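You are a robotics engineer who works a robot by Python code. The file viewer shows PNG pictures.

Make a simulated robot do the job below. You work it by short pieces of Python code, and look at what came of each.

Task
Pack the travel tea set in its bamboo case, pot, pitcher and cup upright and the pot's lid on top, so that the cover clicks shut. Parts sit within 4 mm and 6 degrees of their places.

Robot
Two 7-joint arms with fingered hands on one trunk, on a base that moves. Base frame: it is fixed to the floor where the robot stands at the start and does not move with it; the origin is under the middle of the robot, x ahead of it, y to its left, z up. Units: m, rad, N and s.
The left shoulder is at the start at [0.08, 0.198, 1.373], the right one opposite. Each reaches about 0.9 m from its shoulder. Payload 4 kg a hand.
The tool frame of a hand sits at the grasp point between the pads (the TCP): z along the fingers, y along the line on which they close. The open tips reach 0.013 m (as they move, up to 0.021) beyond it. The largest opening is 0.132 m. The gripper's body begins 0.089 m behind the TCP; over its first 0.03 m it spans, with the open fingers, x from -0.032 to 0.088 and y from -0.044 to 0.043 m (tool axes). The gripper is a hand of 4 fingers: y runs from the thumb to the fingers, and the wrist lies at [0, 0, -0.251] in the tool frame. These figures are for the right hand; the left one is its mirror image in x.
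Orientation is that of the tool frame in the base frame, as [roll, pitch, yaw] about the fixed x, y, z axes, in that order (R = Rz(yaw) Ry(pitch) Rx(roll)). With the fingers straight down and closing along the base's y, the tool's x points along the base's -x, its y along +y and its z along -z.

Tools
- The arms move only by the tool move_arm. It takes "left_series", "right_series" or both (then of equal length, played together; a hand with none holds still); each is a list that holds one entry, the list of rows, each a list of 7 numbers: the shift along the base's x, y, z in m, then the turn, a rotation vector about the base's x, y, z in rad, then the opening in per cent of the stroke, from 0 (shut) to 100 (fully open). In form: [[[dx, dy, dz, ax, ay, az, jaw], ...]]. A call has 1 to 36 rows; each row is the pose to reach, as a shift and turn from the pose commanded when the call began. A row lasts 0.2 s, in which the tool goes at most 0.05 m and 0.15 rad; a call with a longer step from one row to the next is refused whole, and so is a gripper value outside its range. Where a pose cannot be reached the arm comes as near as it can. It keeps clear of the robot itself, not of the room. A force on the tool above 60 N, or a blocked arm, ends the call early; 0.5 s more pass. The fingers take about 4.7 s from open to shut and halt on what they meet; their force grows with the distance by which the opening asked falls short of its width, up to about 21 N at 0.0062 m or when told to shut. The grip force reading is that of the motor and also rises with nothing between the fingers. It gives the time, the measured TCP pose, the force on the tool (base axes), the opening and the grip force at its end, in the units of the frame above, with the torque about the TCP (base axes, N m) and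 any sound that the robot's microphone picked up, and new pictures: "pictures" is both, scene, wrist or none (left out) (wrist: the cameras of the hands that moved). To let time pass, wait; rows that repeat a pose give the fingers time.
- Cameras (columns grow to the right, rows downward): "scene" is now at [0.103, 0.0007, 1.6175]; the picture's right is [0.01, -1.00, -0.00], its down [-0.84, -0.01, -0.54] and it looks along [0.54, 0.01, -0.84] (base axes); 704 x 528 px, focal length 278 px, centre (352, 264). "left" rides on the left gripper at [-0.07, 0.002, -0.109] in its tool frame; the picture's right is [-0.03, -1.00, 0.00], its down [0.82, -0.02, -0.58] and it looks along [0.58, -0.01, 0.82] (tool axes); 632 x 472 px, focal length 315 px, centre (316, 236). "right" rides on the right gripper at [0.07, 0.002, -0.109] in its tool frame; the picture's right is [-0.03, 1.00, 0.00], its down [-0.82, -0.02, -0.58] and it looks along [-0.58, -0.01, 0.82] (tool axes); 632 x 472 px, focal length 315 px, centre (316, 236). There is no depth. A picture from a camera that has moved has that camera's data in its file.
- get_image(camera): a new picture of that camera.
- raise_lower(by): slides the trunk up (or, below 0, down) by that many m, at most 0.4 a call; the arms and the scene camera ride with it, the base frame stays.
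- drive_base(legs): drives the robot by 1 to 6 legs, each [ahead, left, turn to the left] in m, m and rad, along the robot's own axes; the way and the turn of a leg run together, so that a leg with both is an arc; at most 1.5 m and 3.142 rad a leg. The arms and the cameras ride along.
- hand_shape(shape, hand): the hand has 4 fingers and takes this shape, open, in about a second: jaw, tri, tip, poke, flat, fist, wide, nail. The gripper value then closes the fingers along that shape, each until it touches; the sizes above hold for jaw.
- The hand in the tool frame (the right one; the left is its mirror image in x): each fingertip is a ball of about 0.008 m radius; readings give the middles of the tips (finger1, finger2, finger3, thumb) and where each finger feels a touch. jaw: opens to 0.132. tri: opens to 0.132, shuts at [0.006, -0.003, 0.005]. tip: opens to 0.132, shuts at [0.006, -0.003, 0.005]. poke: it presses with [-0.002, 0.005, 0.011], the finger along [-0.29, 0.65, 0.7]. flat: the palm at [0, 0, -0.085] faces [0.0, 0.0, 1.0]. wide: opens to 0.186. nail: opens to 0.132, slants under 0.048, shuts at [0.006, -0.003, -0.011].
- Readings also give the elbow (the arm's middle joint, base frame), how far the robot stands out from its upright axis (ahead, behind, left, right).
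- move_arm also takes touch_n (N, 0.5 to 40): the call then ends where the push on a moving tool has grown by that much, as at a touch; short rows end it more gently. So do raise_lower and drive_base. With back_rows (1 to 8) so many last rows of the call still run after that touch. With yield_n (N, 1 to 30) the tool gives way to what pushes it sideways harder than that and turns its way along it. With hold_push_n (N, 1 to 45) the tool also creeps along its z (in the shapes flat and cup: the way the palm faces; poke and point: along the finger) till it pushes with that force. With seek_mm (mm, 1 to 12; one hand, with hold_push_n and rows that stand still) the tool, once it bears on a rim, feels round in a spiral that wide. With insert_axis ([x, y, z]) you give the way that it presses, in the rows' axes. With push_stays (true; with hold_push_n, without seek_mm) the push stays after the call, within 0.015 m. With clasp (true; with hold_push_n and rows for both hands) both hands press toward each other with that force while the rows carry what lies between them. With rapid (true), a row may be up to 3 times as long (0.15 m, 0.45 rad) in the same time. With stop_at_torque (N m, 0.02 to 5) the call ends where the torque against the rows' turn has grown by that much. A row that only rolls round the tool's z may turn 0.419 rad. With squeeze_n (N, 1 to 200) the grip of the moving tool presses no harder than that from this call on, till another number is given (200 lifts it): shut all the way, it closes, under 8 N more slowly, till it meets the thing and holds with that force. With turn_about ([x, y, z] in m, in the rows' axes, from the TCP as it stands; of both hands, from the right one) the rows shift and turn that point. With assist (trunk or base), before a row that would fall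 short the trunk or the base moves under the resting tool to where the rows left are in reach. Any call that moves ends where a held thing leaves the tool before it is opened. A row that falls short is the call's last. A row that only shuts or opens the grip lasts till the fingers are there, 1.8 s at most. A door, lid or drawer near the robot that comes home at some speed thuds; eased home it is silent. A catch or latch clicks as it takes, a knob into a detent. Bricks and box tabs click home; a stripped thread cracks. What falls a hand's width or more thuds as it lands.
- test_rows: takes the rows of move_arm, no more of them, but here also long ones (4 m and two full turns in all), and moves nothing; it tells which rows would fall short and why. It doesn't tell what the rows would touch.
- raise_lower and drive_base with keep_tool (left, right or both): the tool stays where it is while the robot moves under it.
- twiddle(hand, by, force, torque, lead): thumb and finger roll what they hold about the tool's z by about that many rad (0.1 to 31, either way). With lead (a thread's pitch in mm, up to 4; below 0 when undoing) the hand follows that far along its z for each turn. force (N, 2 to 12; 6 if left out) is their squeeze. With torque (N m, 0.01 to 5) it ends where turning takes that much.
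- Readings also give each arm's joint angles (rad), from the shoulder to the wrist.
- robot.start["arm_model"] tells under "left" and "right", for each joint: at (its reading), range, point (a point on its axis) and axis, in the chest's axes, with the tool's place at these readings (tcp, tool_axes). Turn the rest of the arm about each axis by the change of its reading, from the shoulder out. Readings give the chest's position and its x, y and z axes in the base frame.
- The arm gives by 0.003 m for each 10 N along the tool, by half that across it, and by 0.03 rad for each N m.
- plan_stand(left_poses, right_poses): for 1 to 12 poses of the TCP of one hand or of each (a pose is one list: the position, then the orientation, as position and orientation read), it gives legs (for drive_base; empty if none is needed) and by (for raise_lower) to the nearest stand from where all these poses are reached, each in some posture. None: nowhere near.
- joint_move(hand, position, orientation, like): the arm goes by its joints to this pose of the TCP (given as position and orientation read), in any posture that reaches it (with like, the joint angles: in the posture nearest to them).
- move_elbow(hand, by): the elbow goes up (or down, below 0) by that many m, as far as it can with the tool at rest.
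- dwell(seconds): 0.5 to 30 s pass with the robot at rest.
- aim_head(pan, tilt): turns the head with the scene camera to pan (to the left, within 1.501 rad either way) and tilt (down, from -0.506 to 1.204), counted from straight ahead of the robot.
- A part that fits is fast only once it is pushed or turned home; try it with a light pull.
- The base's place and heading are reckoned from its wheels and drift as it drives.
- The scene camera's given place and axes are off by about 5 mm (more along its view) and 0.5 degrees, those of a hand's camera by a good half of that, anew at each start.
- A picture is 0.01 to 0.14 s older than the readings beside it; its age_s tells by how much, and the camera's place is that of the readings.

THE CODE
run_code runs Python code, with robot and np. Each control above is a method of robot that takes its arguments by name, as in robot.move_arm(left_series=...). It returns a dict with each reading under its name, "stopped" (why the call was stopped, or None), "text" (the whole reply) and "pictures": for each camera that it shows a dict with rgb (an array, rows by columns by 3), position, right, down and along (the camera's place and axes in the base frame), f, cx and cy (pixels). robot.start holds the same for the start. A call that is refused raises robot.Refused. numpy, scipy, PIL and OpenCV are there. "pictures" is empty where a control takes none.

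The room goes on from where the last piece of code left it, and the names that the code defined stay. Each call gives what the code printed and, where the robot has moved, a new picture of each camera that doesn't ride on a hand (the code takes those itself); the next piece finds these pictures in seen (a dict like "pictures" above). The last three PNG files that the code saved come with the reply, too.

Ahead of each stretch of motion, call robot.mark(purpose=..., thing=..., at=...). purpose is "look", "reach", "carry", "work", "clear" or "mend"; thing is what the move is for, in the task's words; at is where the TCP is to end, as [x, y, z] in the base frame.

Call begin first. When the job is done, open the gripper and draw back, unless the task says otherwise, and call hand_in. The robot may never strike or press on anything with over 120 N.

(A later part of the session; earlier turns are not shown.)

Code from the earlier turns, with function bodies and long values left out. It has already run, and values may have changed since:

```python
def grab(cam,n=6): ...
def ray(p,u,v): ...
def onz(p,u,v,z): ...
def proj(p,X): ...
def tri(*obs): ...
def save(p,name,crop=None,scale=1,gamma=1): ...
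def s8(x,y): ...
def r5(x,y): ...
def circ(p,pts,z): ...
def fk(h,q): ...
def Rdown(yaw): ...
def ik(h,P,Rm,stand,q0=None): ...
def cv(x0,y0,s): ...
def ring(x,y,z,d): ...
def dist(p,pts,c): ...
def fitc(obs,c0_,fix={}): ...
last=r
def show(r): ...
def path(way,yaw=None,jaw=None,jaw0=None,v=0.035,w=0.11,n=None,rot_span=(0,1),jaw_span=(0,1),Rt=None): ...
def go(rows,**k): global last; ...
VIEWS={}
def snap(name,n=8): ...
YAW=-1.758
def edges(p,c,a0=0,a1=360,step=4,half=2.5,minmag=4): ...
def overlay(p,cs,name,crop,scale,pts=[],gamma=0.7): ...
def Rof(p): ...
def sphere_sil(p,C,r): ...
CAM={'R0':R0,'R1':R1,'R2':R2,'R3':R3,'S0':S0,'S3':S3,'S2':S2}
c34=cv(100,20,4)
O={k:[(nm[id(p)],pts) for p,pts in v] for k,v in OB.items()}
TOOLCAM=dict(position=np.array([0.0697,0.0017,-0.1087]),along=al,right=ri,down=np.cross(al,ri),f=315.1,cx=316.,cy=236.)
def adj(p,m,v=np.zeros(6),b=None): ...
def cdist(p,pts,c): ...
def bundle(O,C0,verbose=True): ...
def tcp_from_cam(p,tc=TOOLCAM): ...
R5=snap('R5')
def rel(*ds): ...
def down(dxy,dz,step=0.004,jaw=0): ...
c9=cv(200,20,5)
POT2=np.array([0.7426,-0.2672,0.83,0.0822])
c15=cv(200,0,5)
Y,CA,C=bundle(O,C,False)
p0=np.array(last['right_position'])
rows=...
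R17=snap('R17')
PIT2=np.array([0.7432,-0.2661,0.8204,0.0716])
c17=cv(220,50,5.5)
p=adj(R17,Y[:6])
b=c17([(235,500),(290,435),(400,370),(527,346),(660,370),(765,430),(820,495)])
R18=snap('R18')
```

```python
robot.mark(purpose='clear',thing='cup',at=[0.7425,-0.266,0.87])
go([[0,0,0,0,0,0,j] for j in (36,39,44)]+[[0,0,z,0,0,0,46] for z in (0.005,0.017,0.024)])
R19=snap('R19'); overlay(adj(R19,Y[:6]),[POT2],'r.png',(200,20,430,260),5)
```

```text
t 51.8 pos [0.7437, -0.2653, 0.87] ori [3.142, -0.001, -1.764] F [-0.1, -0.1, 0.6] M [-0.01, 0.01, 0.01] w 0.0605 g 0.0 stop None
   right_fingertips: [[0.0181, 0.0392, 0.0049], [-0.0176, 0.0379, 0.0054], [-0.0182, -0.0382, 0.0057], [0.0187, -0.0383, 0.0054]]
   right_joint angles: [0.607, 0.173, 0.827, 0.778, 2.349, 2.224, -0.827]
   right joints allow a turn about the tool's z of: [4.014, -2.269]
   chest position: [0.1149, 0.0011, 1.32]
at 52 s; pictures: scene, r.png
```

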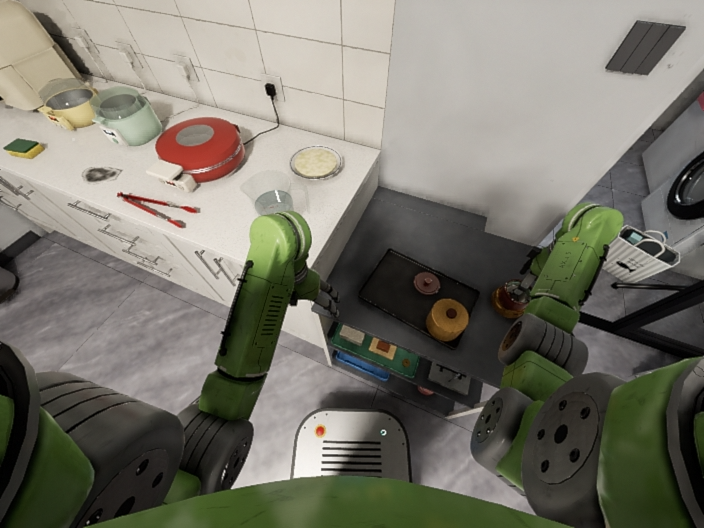

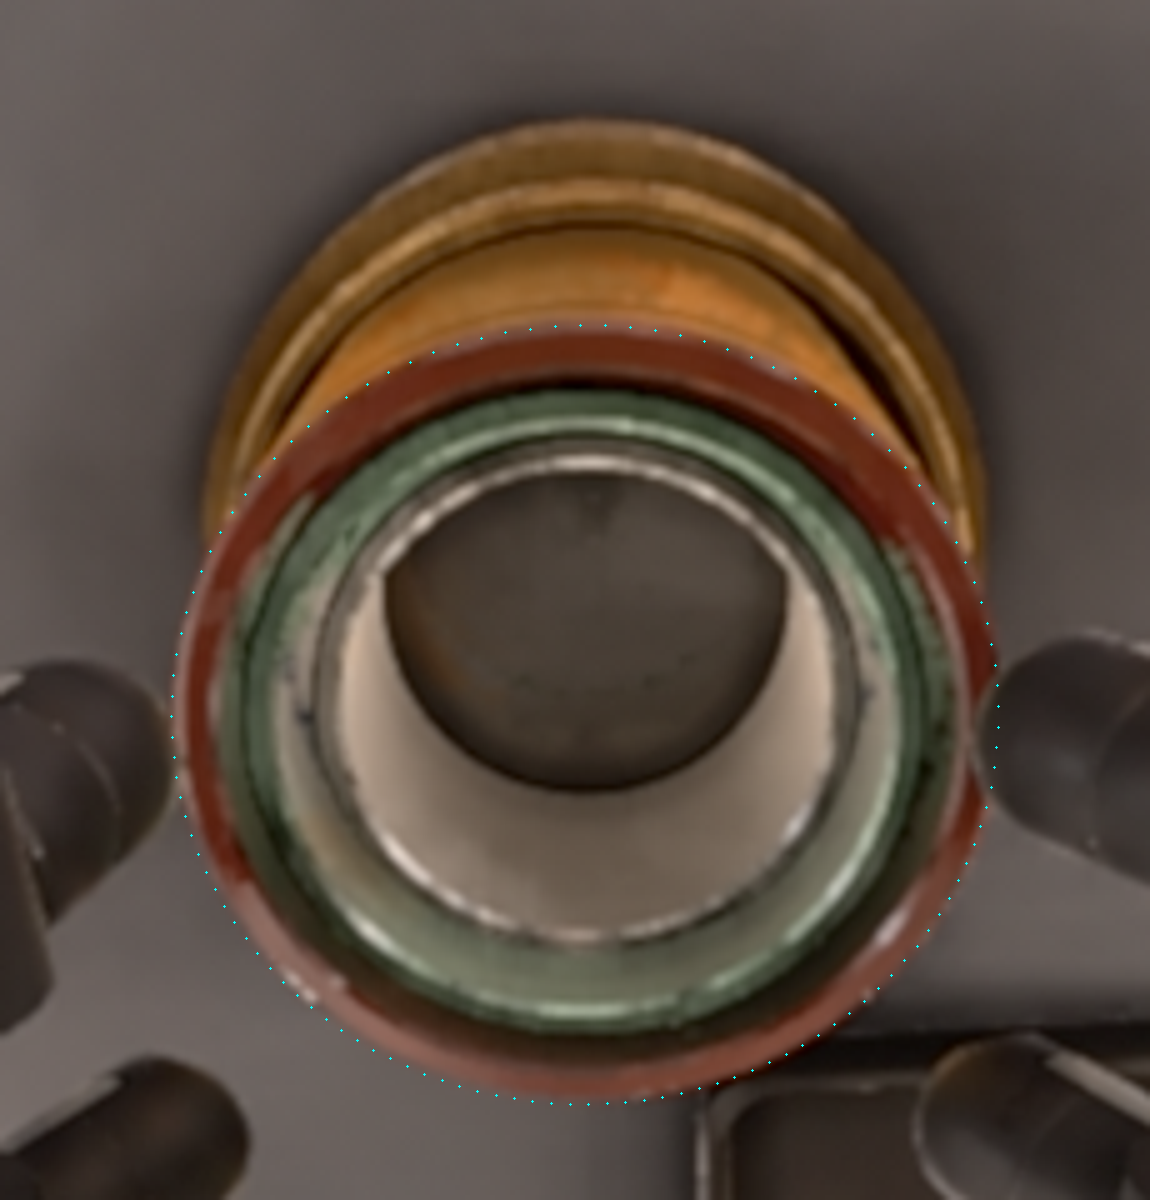

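```python
p=adj(R19,Y[:6])
print('cup2',fitc([(p,c9([(313,700),(858,700),(585,438),(585,950)]))],POT2,{3:.062}))
print('pit2',fitc([(p,c9([(246,710),(922,710),(585,390),(585,1035)]))],POT2,{3:.0716}))
print('pot2',fitc([(p,c9([(173,720),(995,660),(585,322),(585,1098),(290,985),(875,990)]))],POT2,{3:.0822}))
print('lid dome',fitc([(CA['R3'],c34([(95,330),(250,186),(507,430),(360,597),(430,290)])),(CA['R15'],c15([(292,3),(420,97),(580,130),(730,97),(860,3)]))],C['lid']))
print('lid knob base',fitc([(CA['R3'],c34([(348,415),(325,375),(285,360)]))],C['lid'],{0:C['lidknob'][0],1:C['lidknob'][1],3:.02}))
robot.mark(purpose='reach',thing="pot's lid",at=[0.7065,-0.0095,0.779])
last=robot.hand_shape(shape='tri',hand='right'); show(last)
save(snap('tmp'),'r.png',None,2,0.7)
```

```text
cup2 (array([ 0.7434, -0.2627,  0.805 ,  0.062 ]), 0.45)
pit2 (array([ 0.7431, -0.2653,  0.8202,  0.0716]), 0.28)
pot2 (array([ 0.7425, -0.2674,  0.8295,  0.0822]), 0.25)
lid dome (array([ 0.7061, -0.0156,  0.7676,  0.0681]), 1.17)
lid knob base (array([ 0.7074, -0.0151,  0.7692,  0.02  ]), 0.42)
t 52.7 pos [0.7438, -0.2652, 0.8699] ori [3.14, -0.001, -1.764] F [0.4, -1.2, -0.7] M [0.02, 0.01, -0.02] w 0.1241 g 0.1 stop None
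   right_fingertips: [[0.0178, 0.0731, 0.0049], [-0.0181, 0.0727, 0.0047], [-0.0177, -0.0726, 0.0051], [0.0192, -0.0737, 0.0056]]
   right_joint angles: [0.607, 0.175, 0.827, 0.778, 2.349, 2.225, -0.827]
   chest position: [0.1149, 0.0011, 1.32]
at 53 s; pictures: scene, r.png
```

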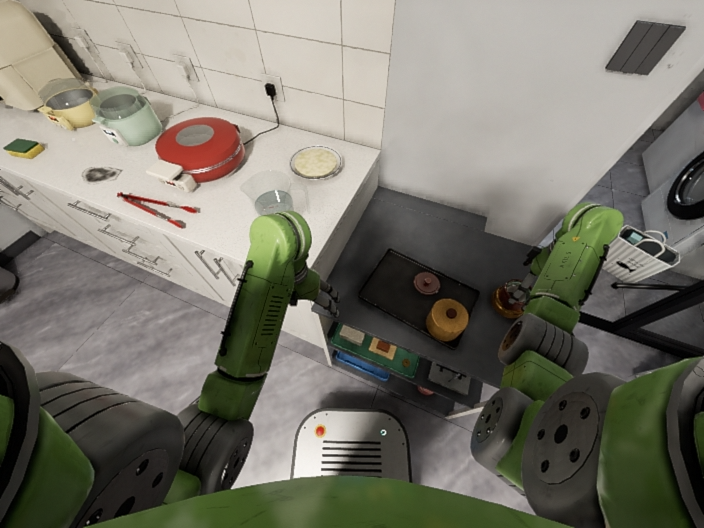

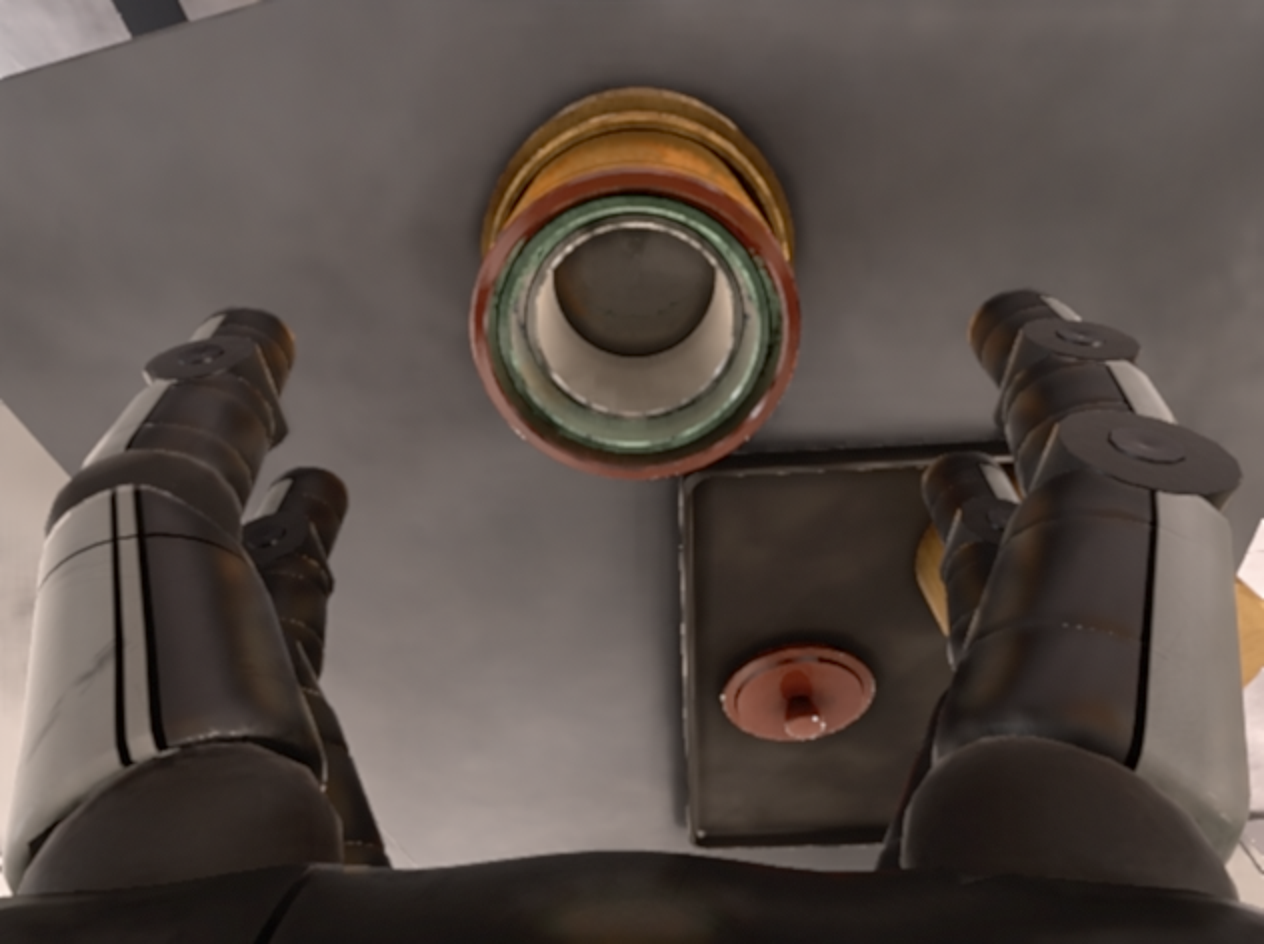

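```python
rows=path([[0.738,-0.17,0.872],[0.717,-0.045,0.85],[0.709,-0.016,0.828],[0.7075,-0.012,0.81]],yaw=YAW,jaw=28,jaw0=96,n=15)
go(rows)
R20=snap('R20'); overlay(adj(R20,Y[:6]),[C['lid'],C['lidknob']],'r.png',(0,0,632,472),2)
```

```text
t 56.6 pos [0.7071, -0.0131, 0.8106] ori [-3.139, -0.002, -1.755] F [0.2, -0.7, -0.3] M [0.0, -0.04, -0.03] w 0.0353 g 0.0 stop None
   right_fingertips: [[0.0179, 0.0267, 0.0049], [-0.0184, 0.0265, 0.0059], [-0.0181, -0.0257, 0.0049], [0.019, -0.0265, 0.0062]]
   right_joint angles: [0.073, 0.108, 0.658, 0.939, 2.417, 2.107, -0.23]
   right joints allow a turn about the tool's z of: [3.316, -2.793]
   chest position: [0.1146, 0.002, 1.3181]
at 57 s; pictures: scene, r.png
```

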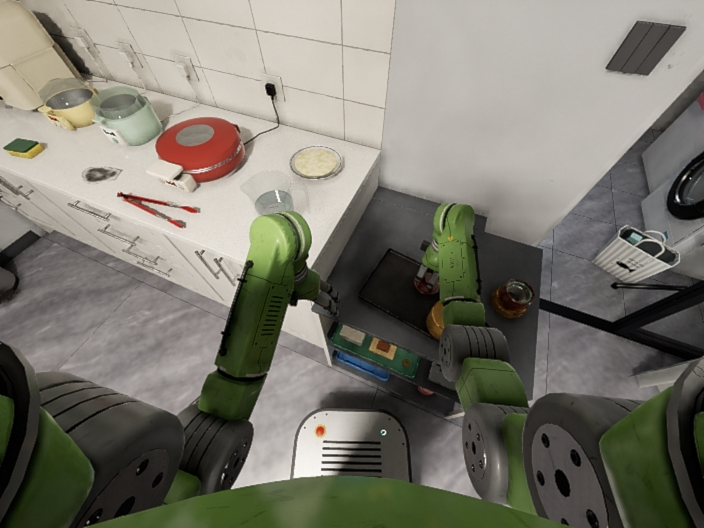

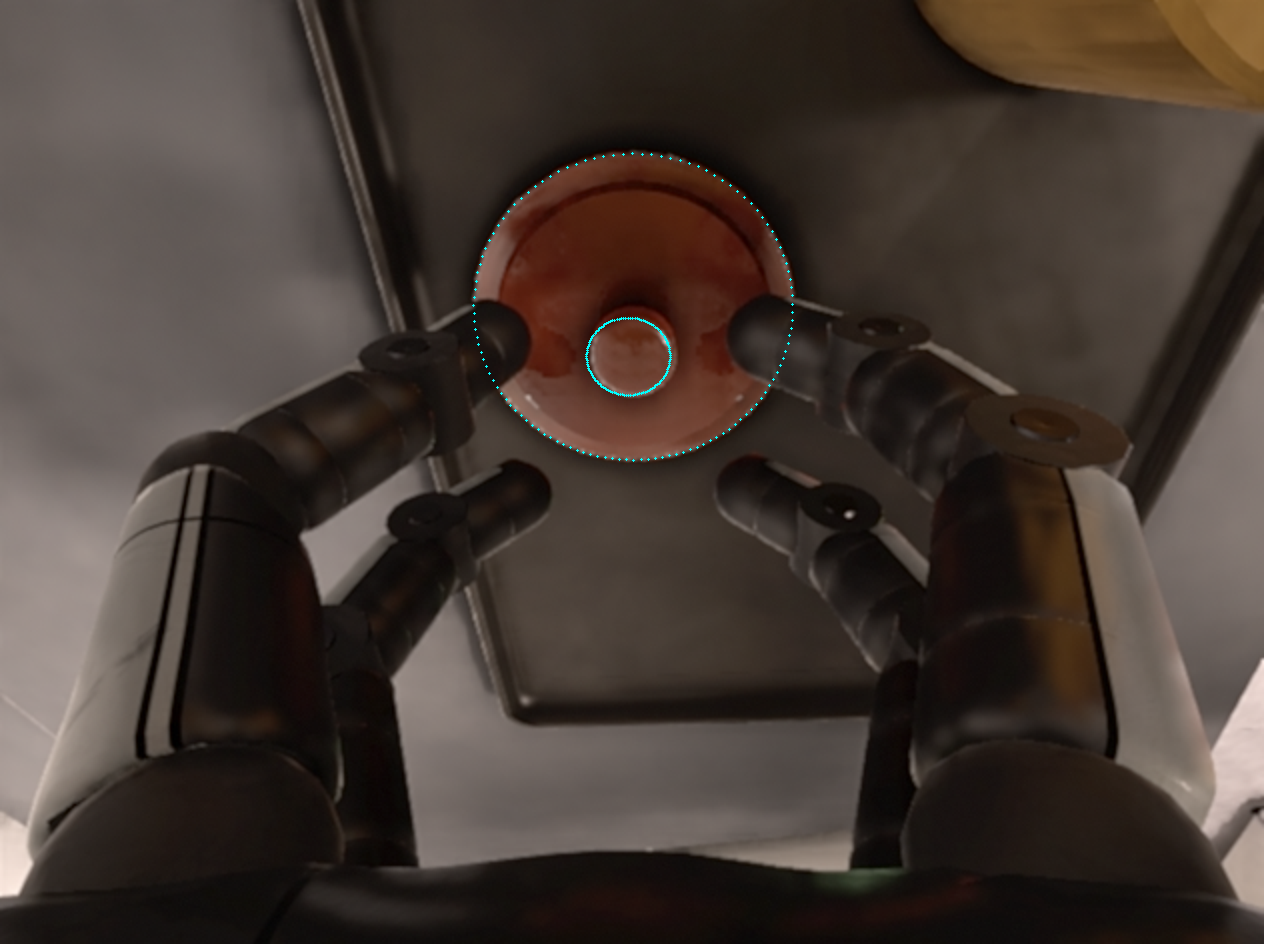

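```python
save(R20,'r.png',(225,65,405,240),6.5,0.7)
save(R5,'r2.png',(25,70,205,220),6.5,0.7)
save(VIEWS['tmp'],'r3.png',(350,310,450,380),10,0.7)
```

```text
at 57 s; pictures: r.png, r2.png, r3.png
```

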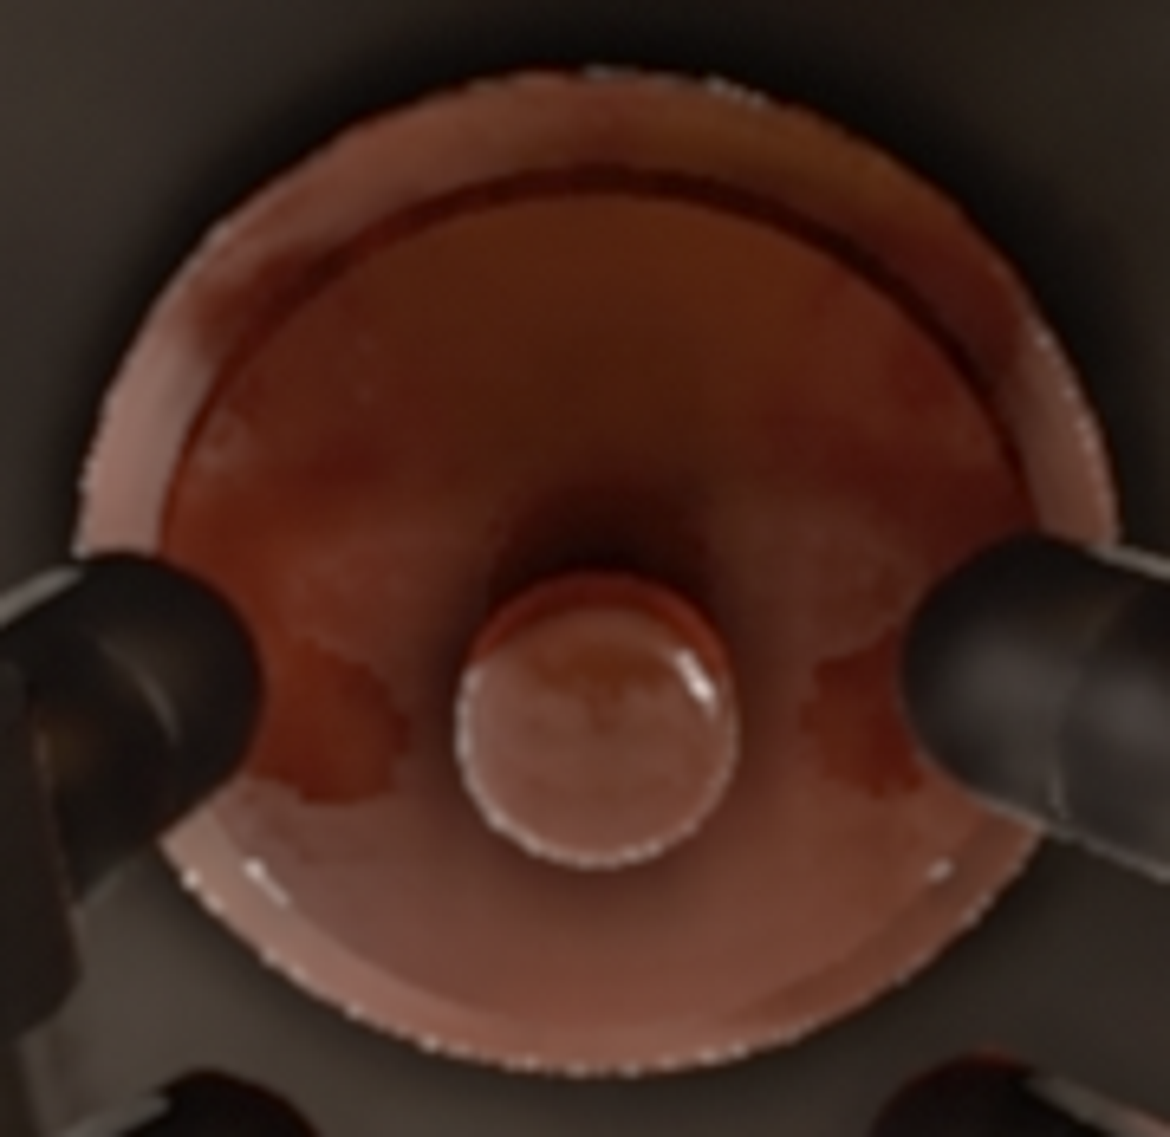

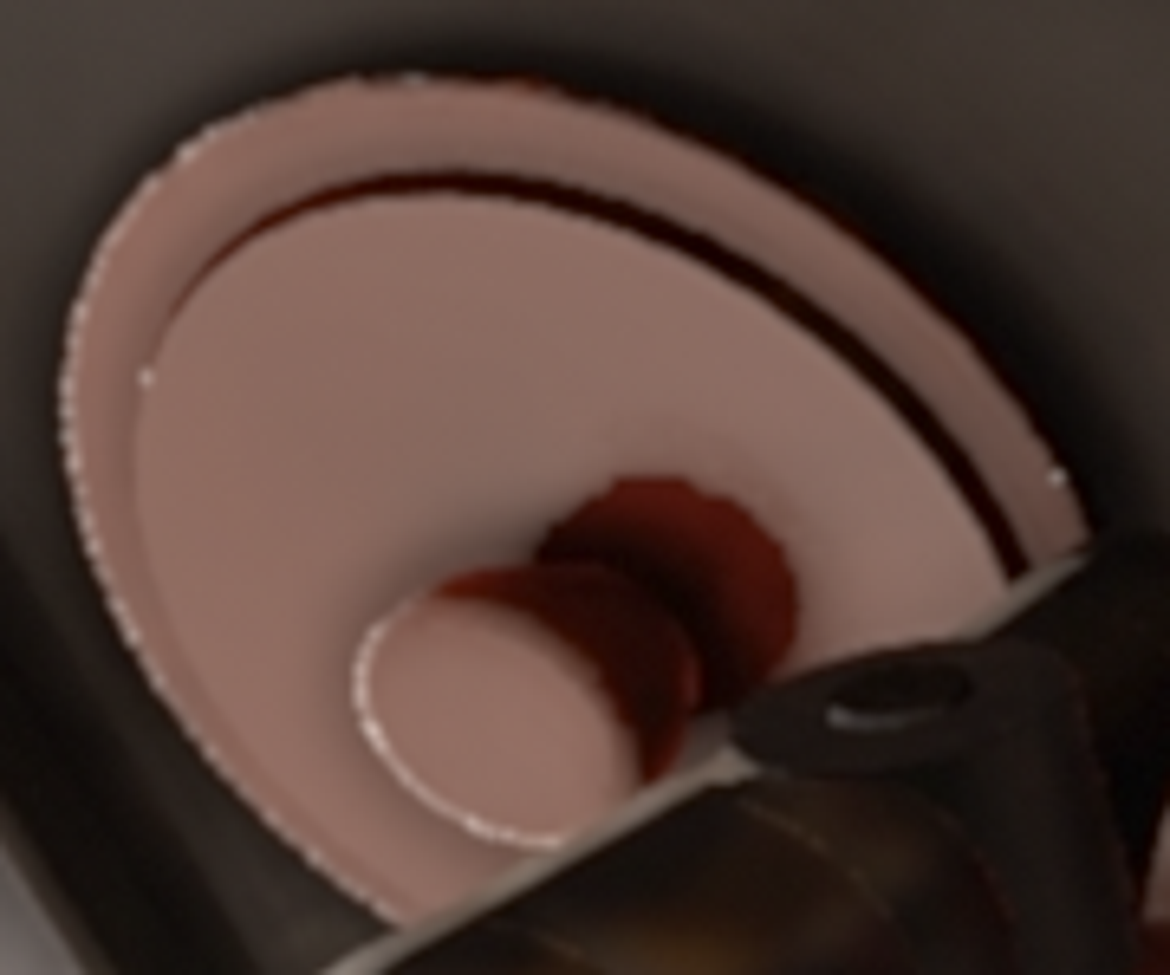

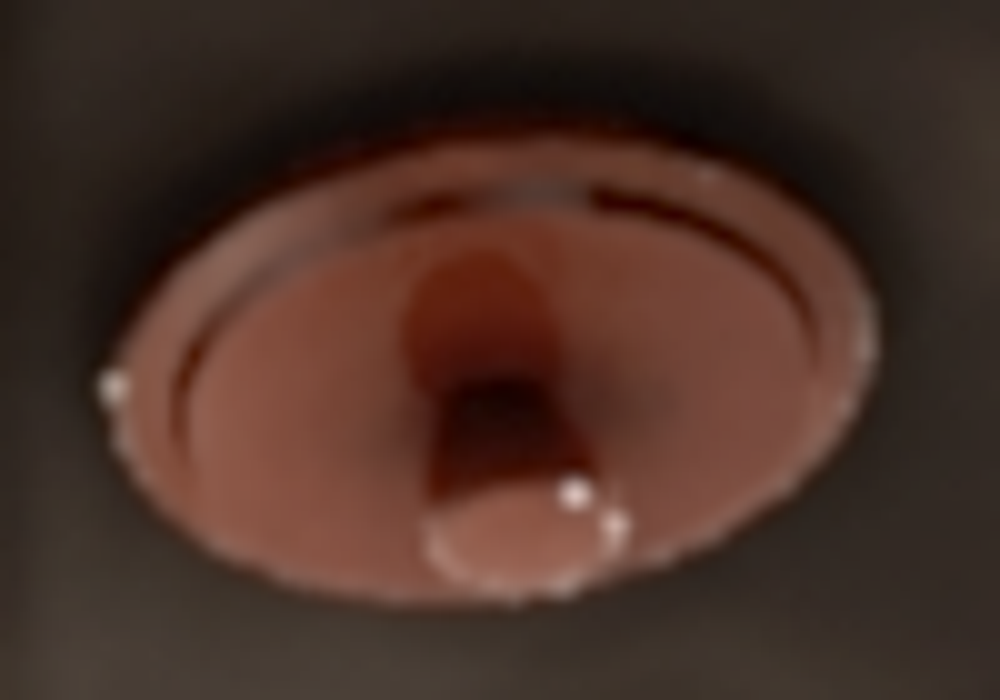

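```python
c20=cv(225,65,6.5); c5=cv(25,70,6.5); ctm=cv(350,310,10)
CAM['R20']=R20; CAM['R5']=R5; CAM['Rt']=VIEWS['tmp']
O['lid'].append(('R20',c20([(75,540),(215,228),(600,66),(970,215),(1118,520),(975,915),(600,1076),(270,965)])))
O['lid'].append(('R5',c5([(58,400),(180,150),(415,72),(800,200),(1062,472),(130,640),(320,865)])))
O['lid'].append(('Rt',ctm([(107,410),(880,335),(530,130),(400,604),(700,548),(220,552)])))
O['lidknob'].append(('R20',c20([(455,735),(738,730),(595,870),(595,602),(500,832),(695,830)])))
O['lidknob'].append(('R5',c5([(352,690),(460,595),(400,785),(540,850),(600,665),(642,765)])))
O['lidknob'].append(('Rt',ctm([(422,545),(628,530),(520,602),(530,478)])))
O['dome']=[('R20',c20([(172,530),(300,297),(595,197),(880,290),(1025,520),(600,1030),(265,880),(940,870)])),('R5',c5([(135,470),(230,250),(440,193),(760,295),(1005,580),(215,720)])),('Rt',ctm([(190,430),(815,350),(520,210)]))]
C['dome']=np.array([.706,-.015,.767,.066])
Y,CA,C=bundle(O,C,False); print(Y[:6].round(4),{k:C[k].round(4) for k in ('dome','lid','lidknob','cov','covknob','case')})
print('head bottom',fitc([(CA['R5'],c5([(560,562),(650,600),(697,690)])),(CA['R20'],c20([(595,570),(510,598),(680,597)]))],C['lid'],{0:C['lidknob'][0],1:C['lidknob'][1],3:.0203}))
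t,Rm=tcp_from_cam(CA['R20'],adj(TOOLCAM,Y[:6])); print(t, Rm.T@(C['lidknob'][:3]-t))
```

```text
[-0.      0.0019  0.0017  0.005  -0.0011  0.004 ] {'dome': array([ 0.7058, -0.0159,  0.7663,  0.0672]), 'lid': array([ 0.7059, -0.016 ,  0.7629,  0.0813]), 'lidknob': array([ 0.7061, -0.0157,  0.781 ,  0.0199]), 'cov': array([ 0.5922, -0.0962,  0.827 ,  0.099 ]), 'covknob': array([ 0.5927, -0.0972,  0.8426,  0.0257]), 'case': array([ 0.7419, -0.2678,  0.7823,  0.0919])}
head bottom (array([ 0.7061, -0.0157,  0.7723,  0.0203]), 0.97)
[ 0.70727341 -0.01136509  0.80867446] [0.00443032 0.00043234 0.02767643]
at 57 s; pictures: none, as the robot has not moved
```

```python
tg=np.array([0.706,-0.0159,0.7812])-0.0184*np.array([np.cos(-1.755),np.sin(-1.755),0]); d=tg-t; d[2]-=0.0005; print(d)
robot.mark(purpose='reach',thing="pot's lid",at=tg.tolist())
rows=path(rel([d[0]*.85,d[1]*.85,d[2]*.55],d),jaw=21,jaw0=28,n=5)
go(rows+[rows[-1][:6]+[0]],squeeze_n=8)
R21=snap('R21'); overlay(adj(R21,Y[:6]),[C['lid'],C['lidknob']],'r.png',(170,70,460,310),4.5)
```

```text
[ 0.00209681  0.01355381 -0.02797446]
t 59.6 pos [0.7096, 0.0005, 0.781] ori [-3.139, -0.002, -1.755] F [-0.4, -1.0, -0.4] M [-0.02, 0.0, -0.01] w 0.01 g 7.8 stop None
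   right_fingertips: [[0.0179, 0.0161, 0.0049], [-0.0181, 0.0058, 0.0039], [-0.0184, -0.0054, 0.0038], [0.019, -0.0147, 0.0051]]
   right_touch: [[0.0177, 0.0117, 0.0048], -, -, [0.0175, -0.0092, 0.0056]]
   right_joint angles: [0.049, 0.169, 0.559, 0.897, 2.484, 1.986, -0.14]
   right joints allow a turn about the tool's z of: [3.142, -2.967]
   chest position: [0.1147, 0.002, 1.3181]
at 60 s; pictures: scene, r.png
```

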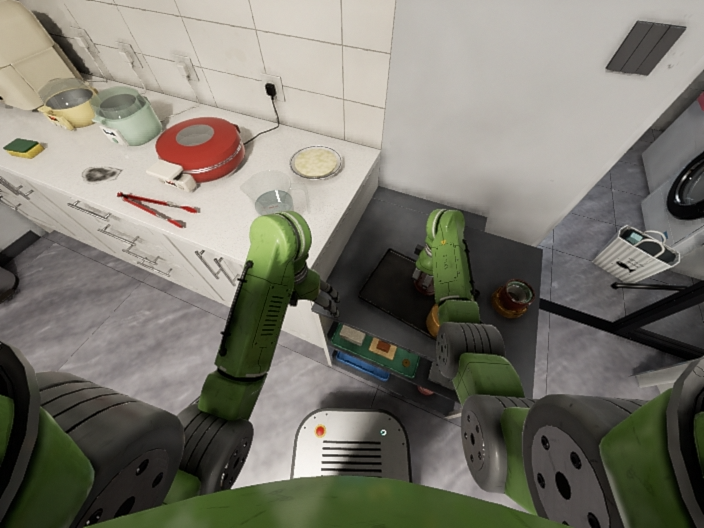

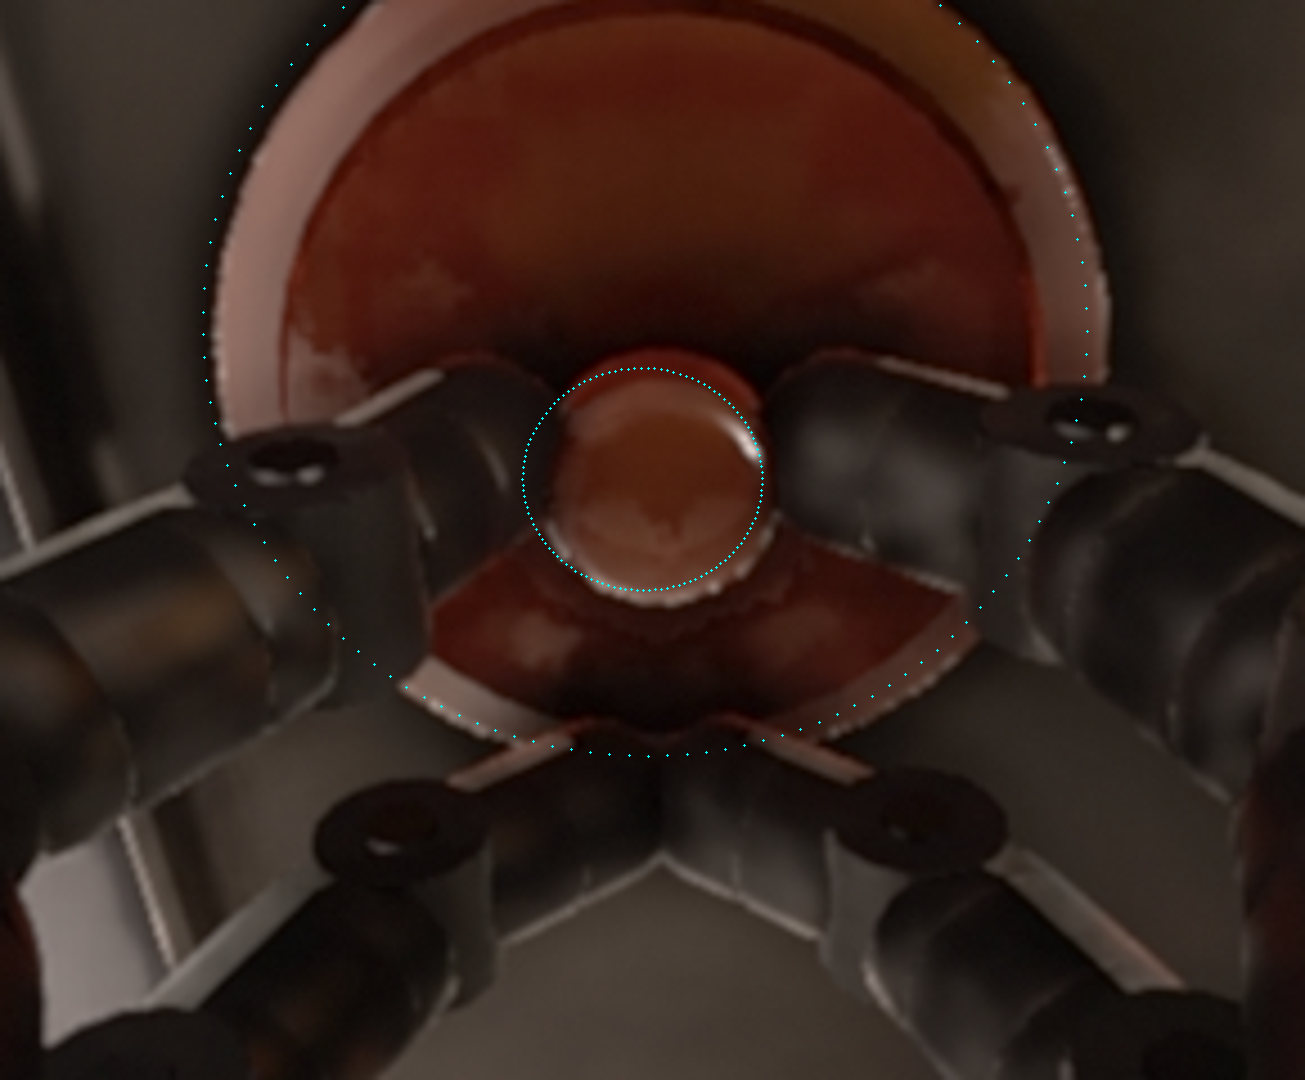

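```python
robot.mark(purpose='carry',thing="pot's lid",at=[0.7465,-0.2502,0.853])
p0=np.array(last['right_position'])
rows=path([p0+[0.001,-0.003,0.04],[0.718,-0.045,0.868],[0.732,-0.13,0.889],[0.745,-0.23,0.887],[0.7465,-0.2502,0.872]],yaw=YAW,jaw=0,v=0.035)
go(rows)
R22=snap('R22'); overlay(adj(R22,Y[:6]),[POT2],'r.png',(190,0,440,260),5,gamma=0.7)
```

```text
t 63.1 pos [0.7472, -0.2504, 0.8727] ori [3.139, 0.003, -1.756] F [-0.3, -0.4, -1.0] M [0.0, -0.01, -0.03] w 0.0089 g 8.2 stop None
   right_fingertips: [[0.0179, 0.0161, 0.0049], [-0.0181, 0.0058, 0.0039], [-0.0184, -0.0054, 0.0038], [0.019, -0.0147, 0.0051]]
   right_touch: [[0.0164, 0.0108, 0.0051], -, -, [0.018, -0.0087, 0.0059]]
   right_joint angles: [0.578, 0.182, 0.806, 0.808, 2.334, 2.257, -0.826]
   right joints allow a turn about the tool's z of: [4.014, -2.269]
   chest position: [0.1137, 0.001, 1.3208]
at 63 s; pictures: scene, r.png
```

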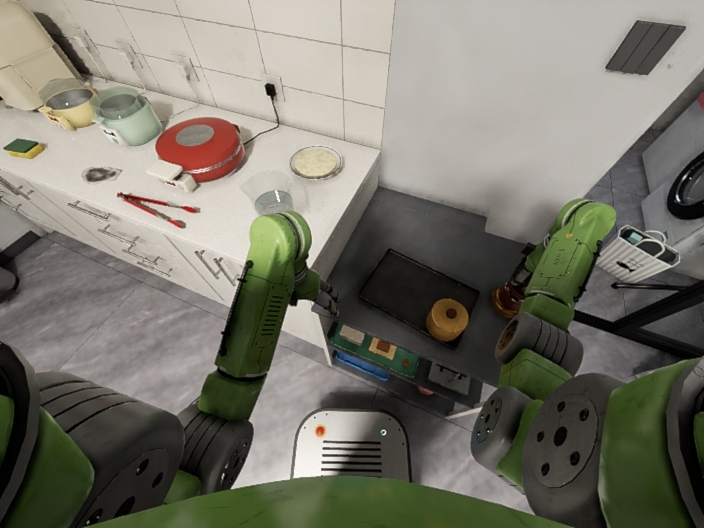

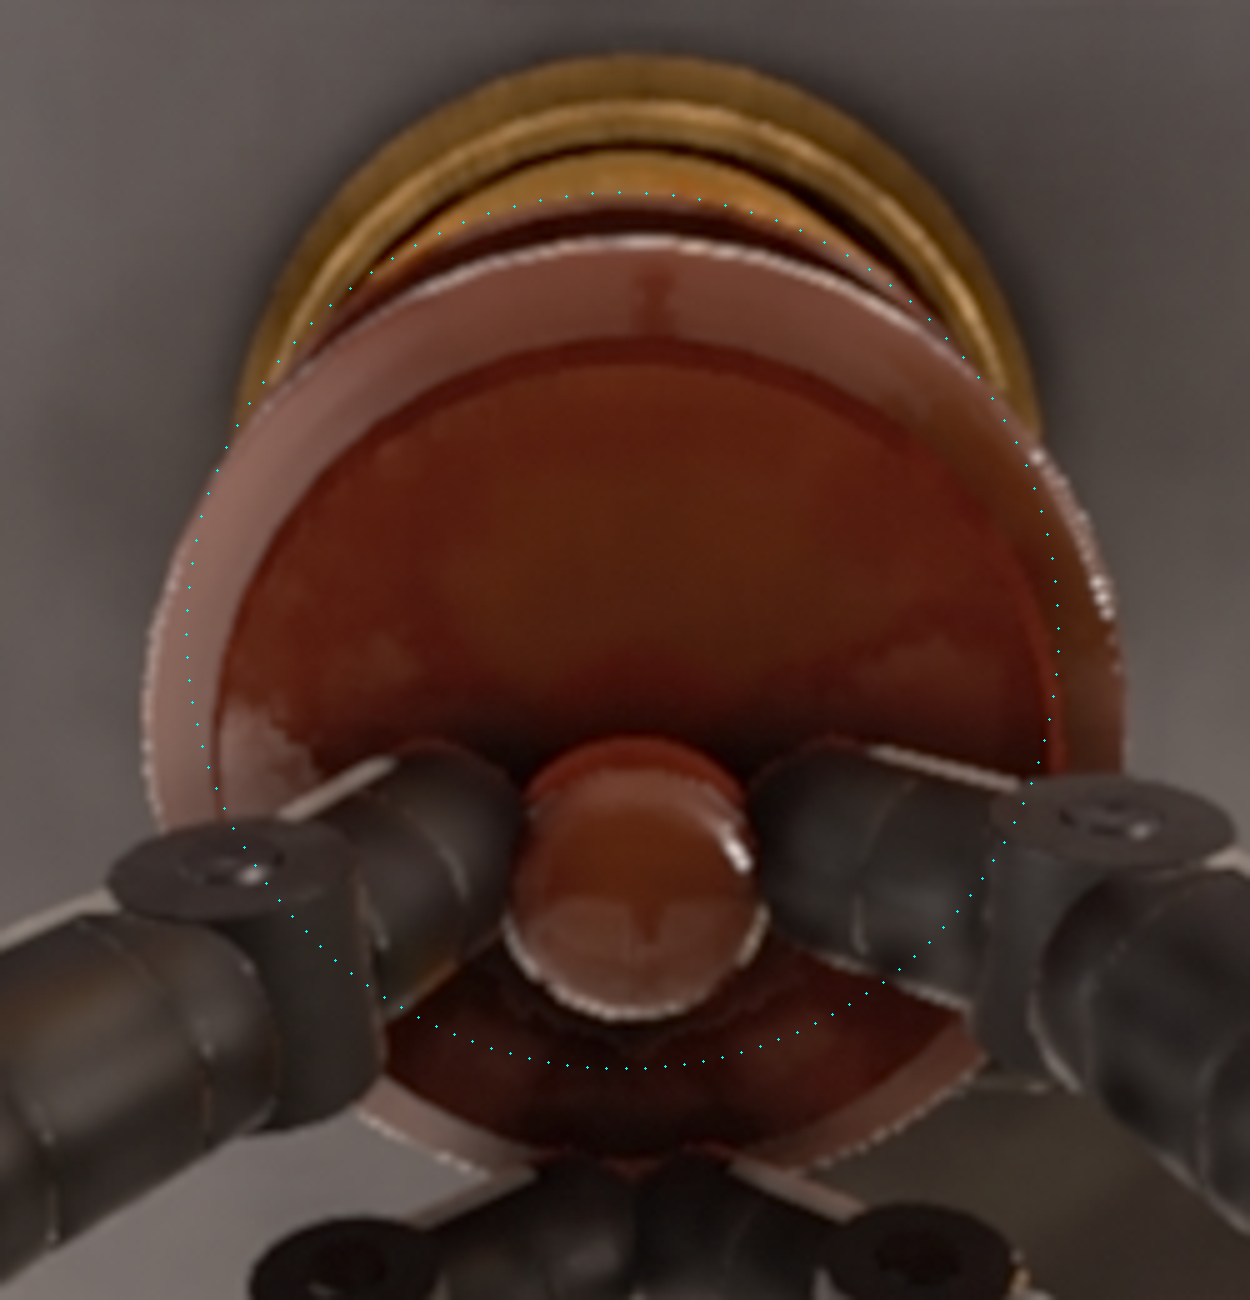

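```python
c22=cv(190,0,5); p=adj(R22,Y[:6])
print('lid',fitc([(p,c22([(140,710),(250,410),(420,277),(635,232),(880,293),(1040,450),(1128,700),(900,1130),(440,1162)]))],[.742,-.267,.854,.082],{3:.0817}))
print('dome',fitc([(p,c22([(222,750),(330,480),(635,363),(930,470),(1048,730)]))],[.742,-.267,.857,.067],{3:.0672}))
print('pot',fitc([(p,c22([(330,320),(400,262),(510,212),(630,195),(750,210),(860,258),(935,320)]))],POT2,{2:.8297,3:.0822}))
print('case',fitc([(p,c22([(268,375),(340,252),(470,138),(635,99),(800,135),(930,240),(1008,375)]))],C['case'],{2:C['case'][2]}))
p19=adj(R19,Y[:6])
print('R19 pot',fitc([(p19,c9([(173,720),(995,660),(585,322),(585,1098),(290,985),(875,990)]))],POT2,{2:.8297}))
print('R19 case',fitc([(p19,c9([(232,480),(300,335),(430,217),(595,178),(760,215),(885,318),(968,500)]))],C['case'],{2:C['case'][2]}))
```

```text
lid (array([ 0.742 , -0.2662,  0.8538,  0.0817]), 0.77)
dome (array([ 0.7419, -0.2663,  0.8567,  0.0672]), 0.75)
pot (array([ 0.7418, -0.2669,  0.8297,  0.0822]), 0.2)
case (array([ 0.7407, -0.267 ,  0.7823,  0.0928]), 0.4)
R19 pot (array([ 0.7425, -0.2676,  0.8297,  0.0822]), 0.25)
R19 case (array([ 0.7406, -0.2687,  0.7823,  0.092 ]), 0.41)
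at 63 s; pictures: none, as the robot has not moved
```

```python
go(down([0.0,-0.0005],-0.024,step=0.003),touch_n=3)
R23=snap('R23'); overlay(adj(R23,Y[:6]),[POT2],'r.png',(190,0,440,260),5,gamma=0.7)
```

```text
t 65.3 pos [0.7472, -0.25, 0.8537] ori [3.139, 0.003, -1.756] F [0.6, -0.1, -0.3] M [-0.03, -0.04, 0.01] w 0.0089 g 7.9 stop stopped in row 8 (right hand): the force on the tool changed by as much as was asked; the commanded pose now lies on the row's line, as far along as the tool got
   right_fingertips: [[0.0179, 0.0161, 0.0049], [-0.0181, 0.0058, 0.0039], [-0.0184, -0.0054, 0.0038], [0.019, -0.0147, 0.0051]]
   right_touch: [[0.0172, 0.011, 0.0058], -, -, [0.0188, -0.009, 0.0065]]
   right_joint angles: [0.578, 0.192, 0.754, 0.813, 2.372, 2.194, -0.787]
   right joints allow a turn about the tool's z of: [3.84, -2.269]
   chest position: [0.1141, 0.0009, 1.3207]
   stopped in row 8 (right hand): the force on the tool changed by as much as was asked; the commanded pose now lies on the row's line, as far along as the tool got
at 65 s; pictures: scene, r.png
```

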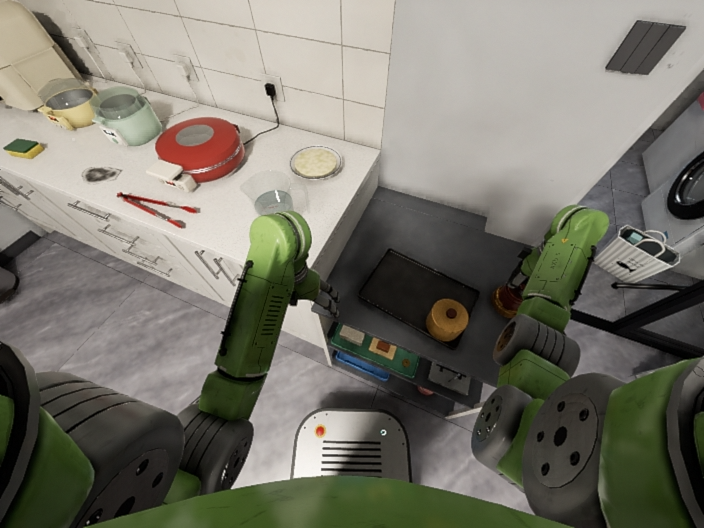

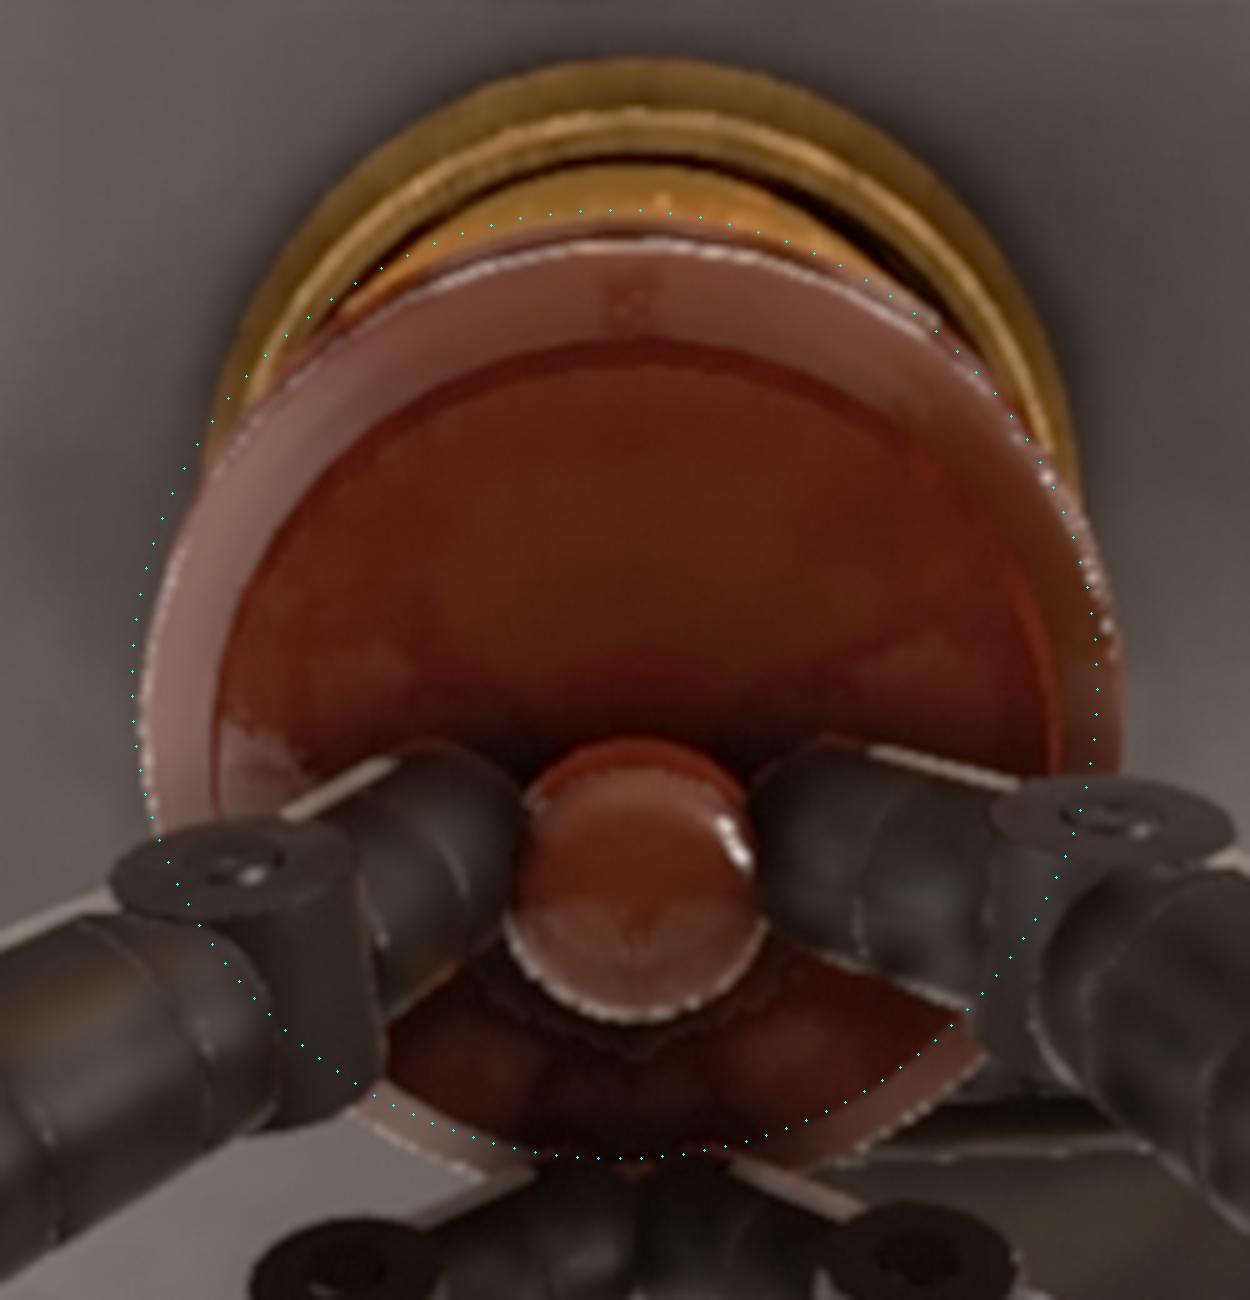

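```python
robot.mark(purpose='clear',thing="pot's lid",at=[0.7465,-0.25,0.888])
go([[0,0,0,0,0,0,23]]+[[0,0,z,0,0,0,j] for z,j in ((0.007,27),(0.024,31),(0.034,35))])
R24=snap('R24'); overlay(adj(R24,Y[:6]),[POT2+[0,0,.005,0]],'r.png',(200,0,430,220),5.5,gamma=0.7)
```

```text
t 67.6 pos [0.745, -0.25, 0.8883] ori [3.141, 0.003, -1.756] F [-0.5, 0.0, 0.1] M [-0.01, -0.01, 0.0] w 0.0445 g 0.0 stop None
   right_fingertips: [[0.0173, 0.0308, 0.0057], [-0.0176, 0.0314, 0.0068], [-0.0178, -0.0312, 0.0064], [0.0188, -0.0304, 0.006]]
   right_joint angles: [0.578, 0.169, 0.852, 0.808, 2.295, 2.314, -0.862]
   right joints allow a turn about the tool's z of: [4.014, -2.269]
   chest position: [0.1135, 0.0011, 1.3208]
at 68 s; pictures: scene, r.png
```

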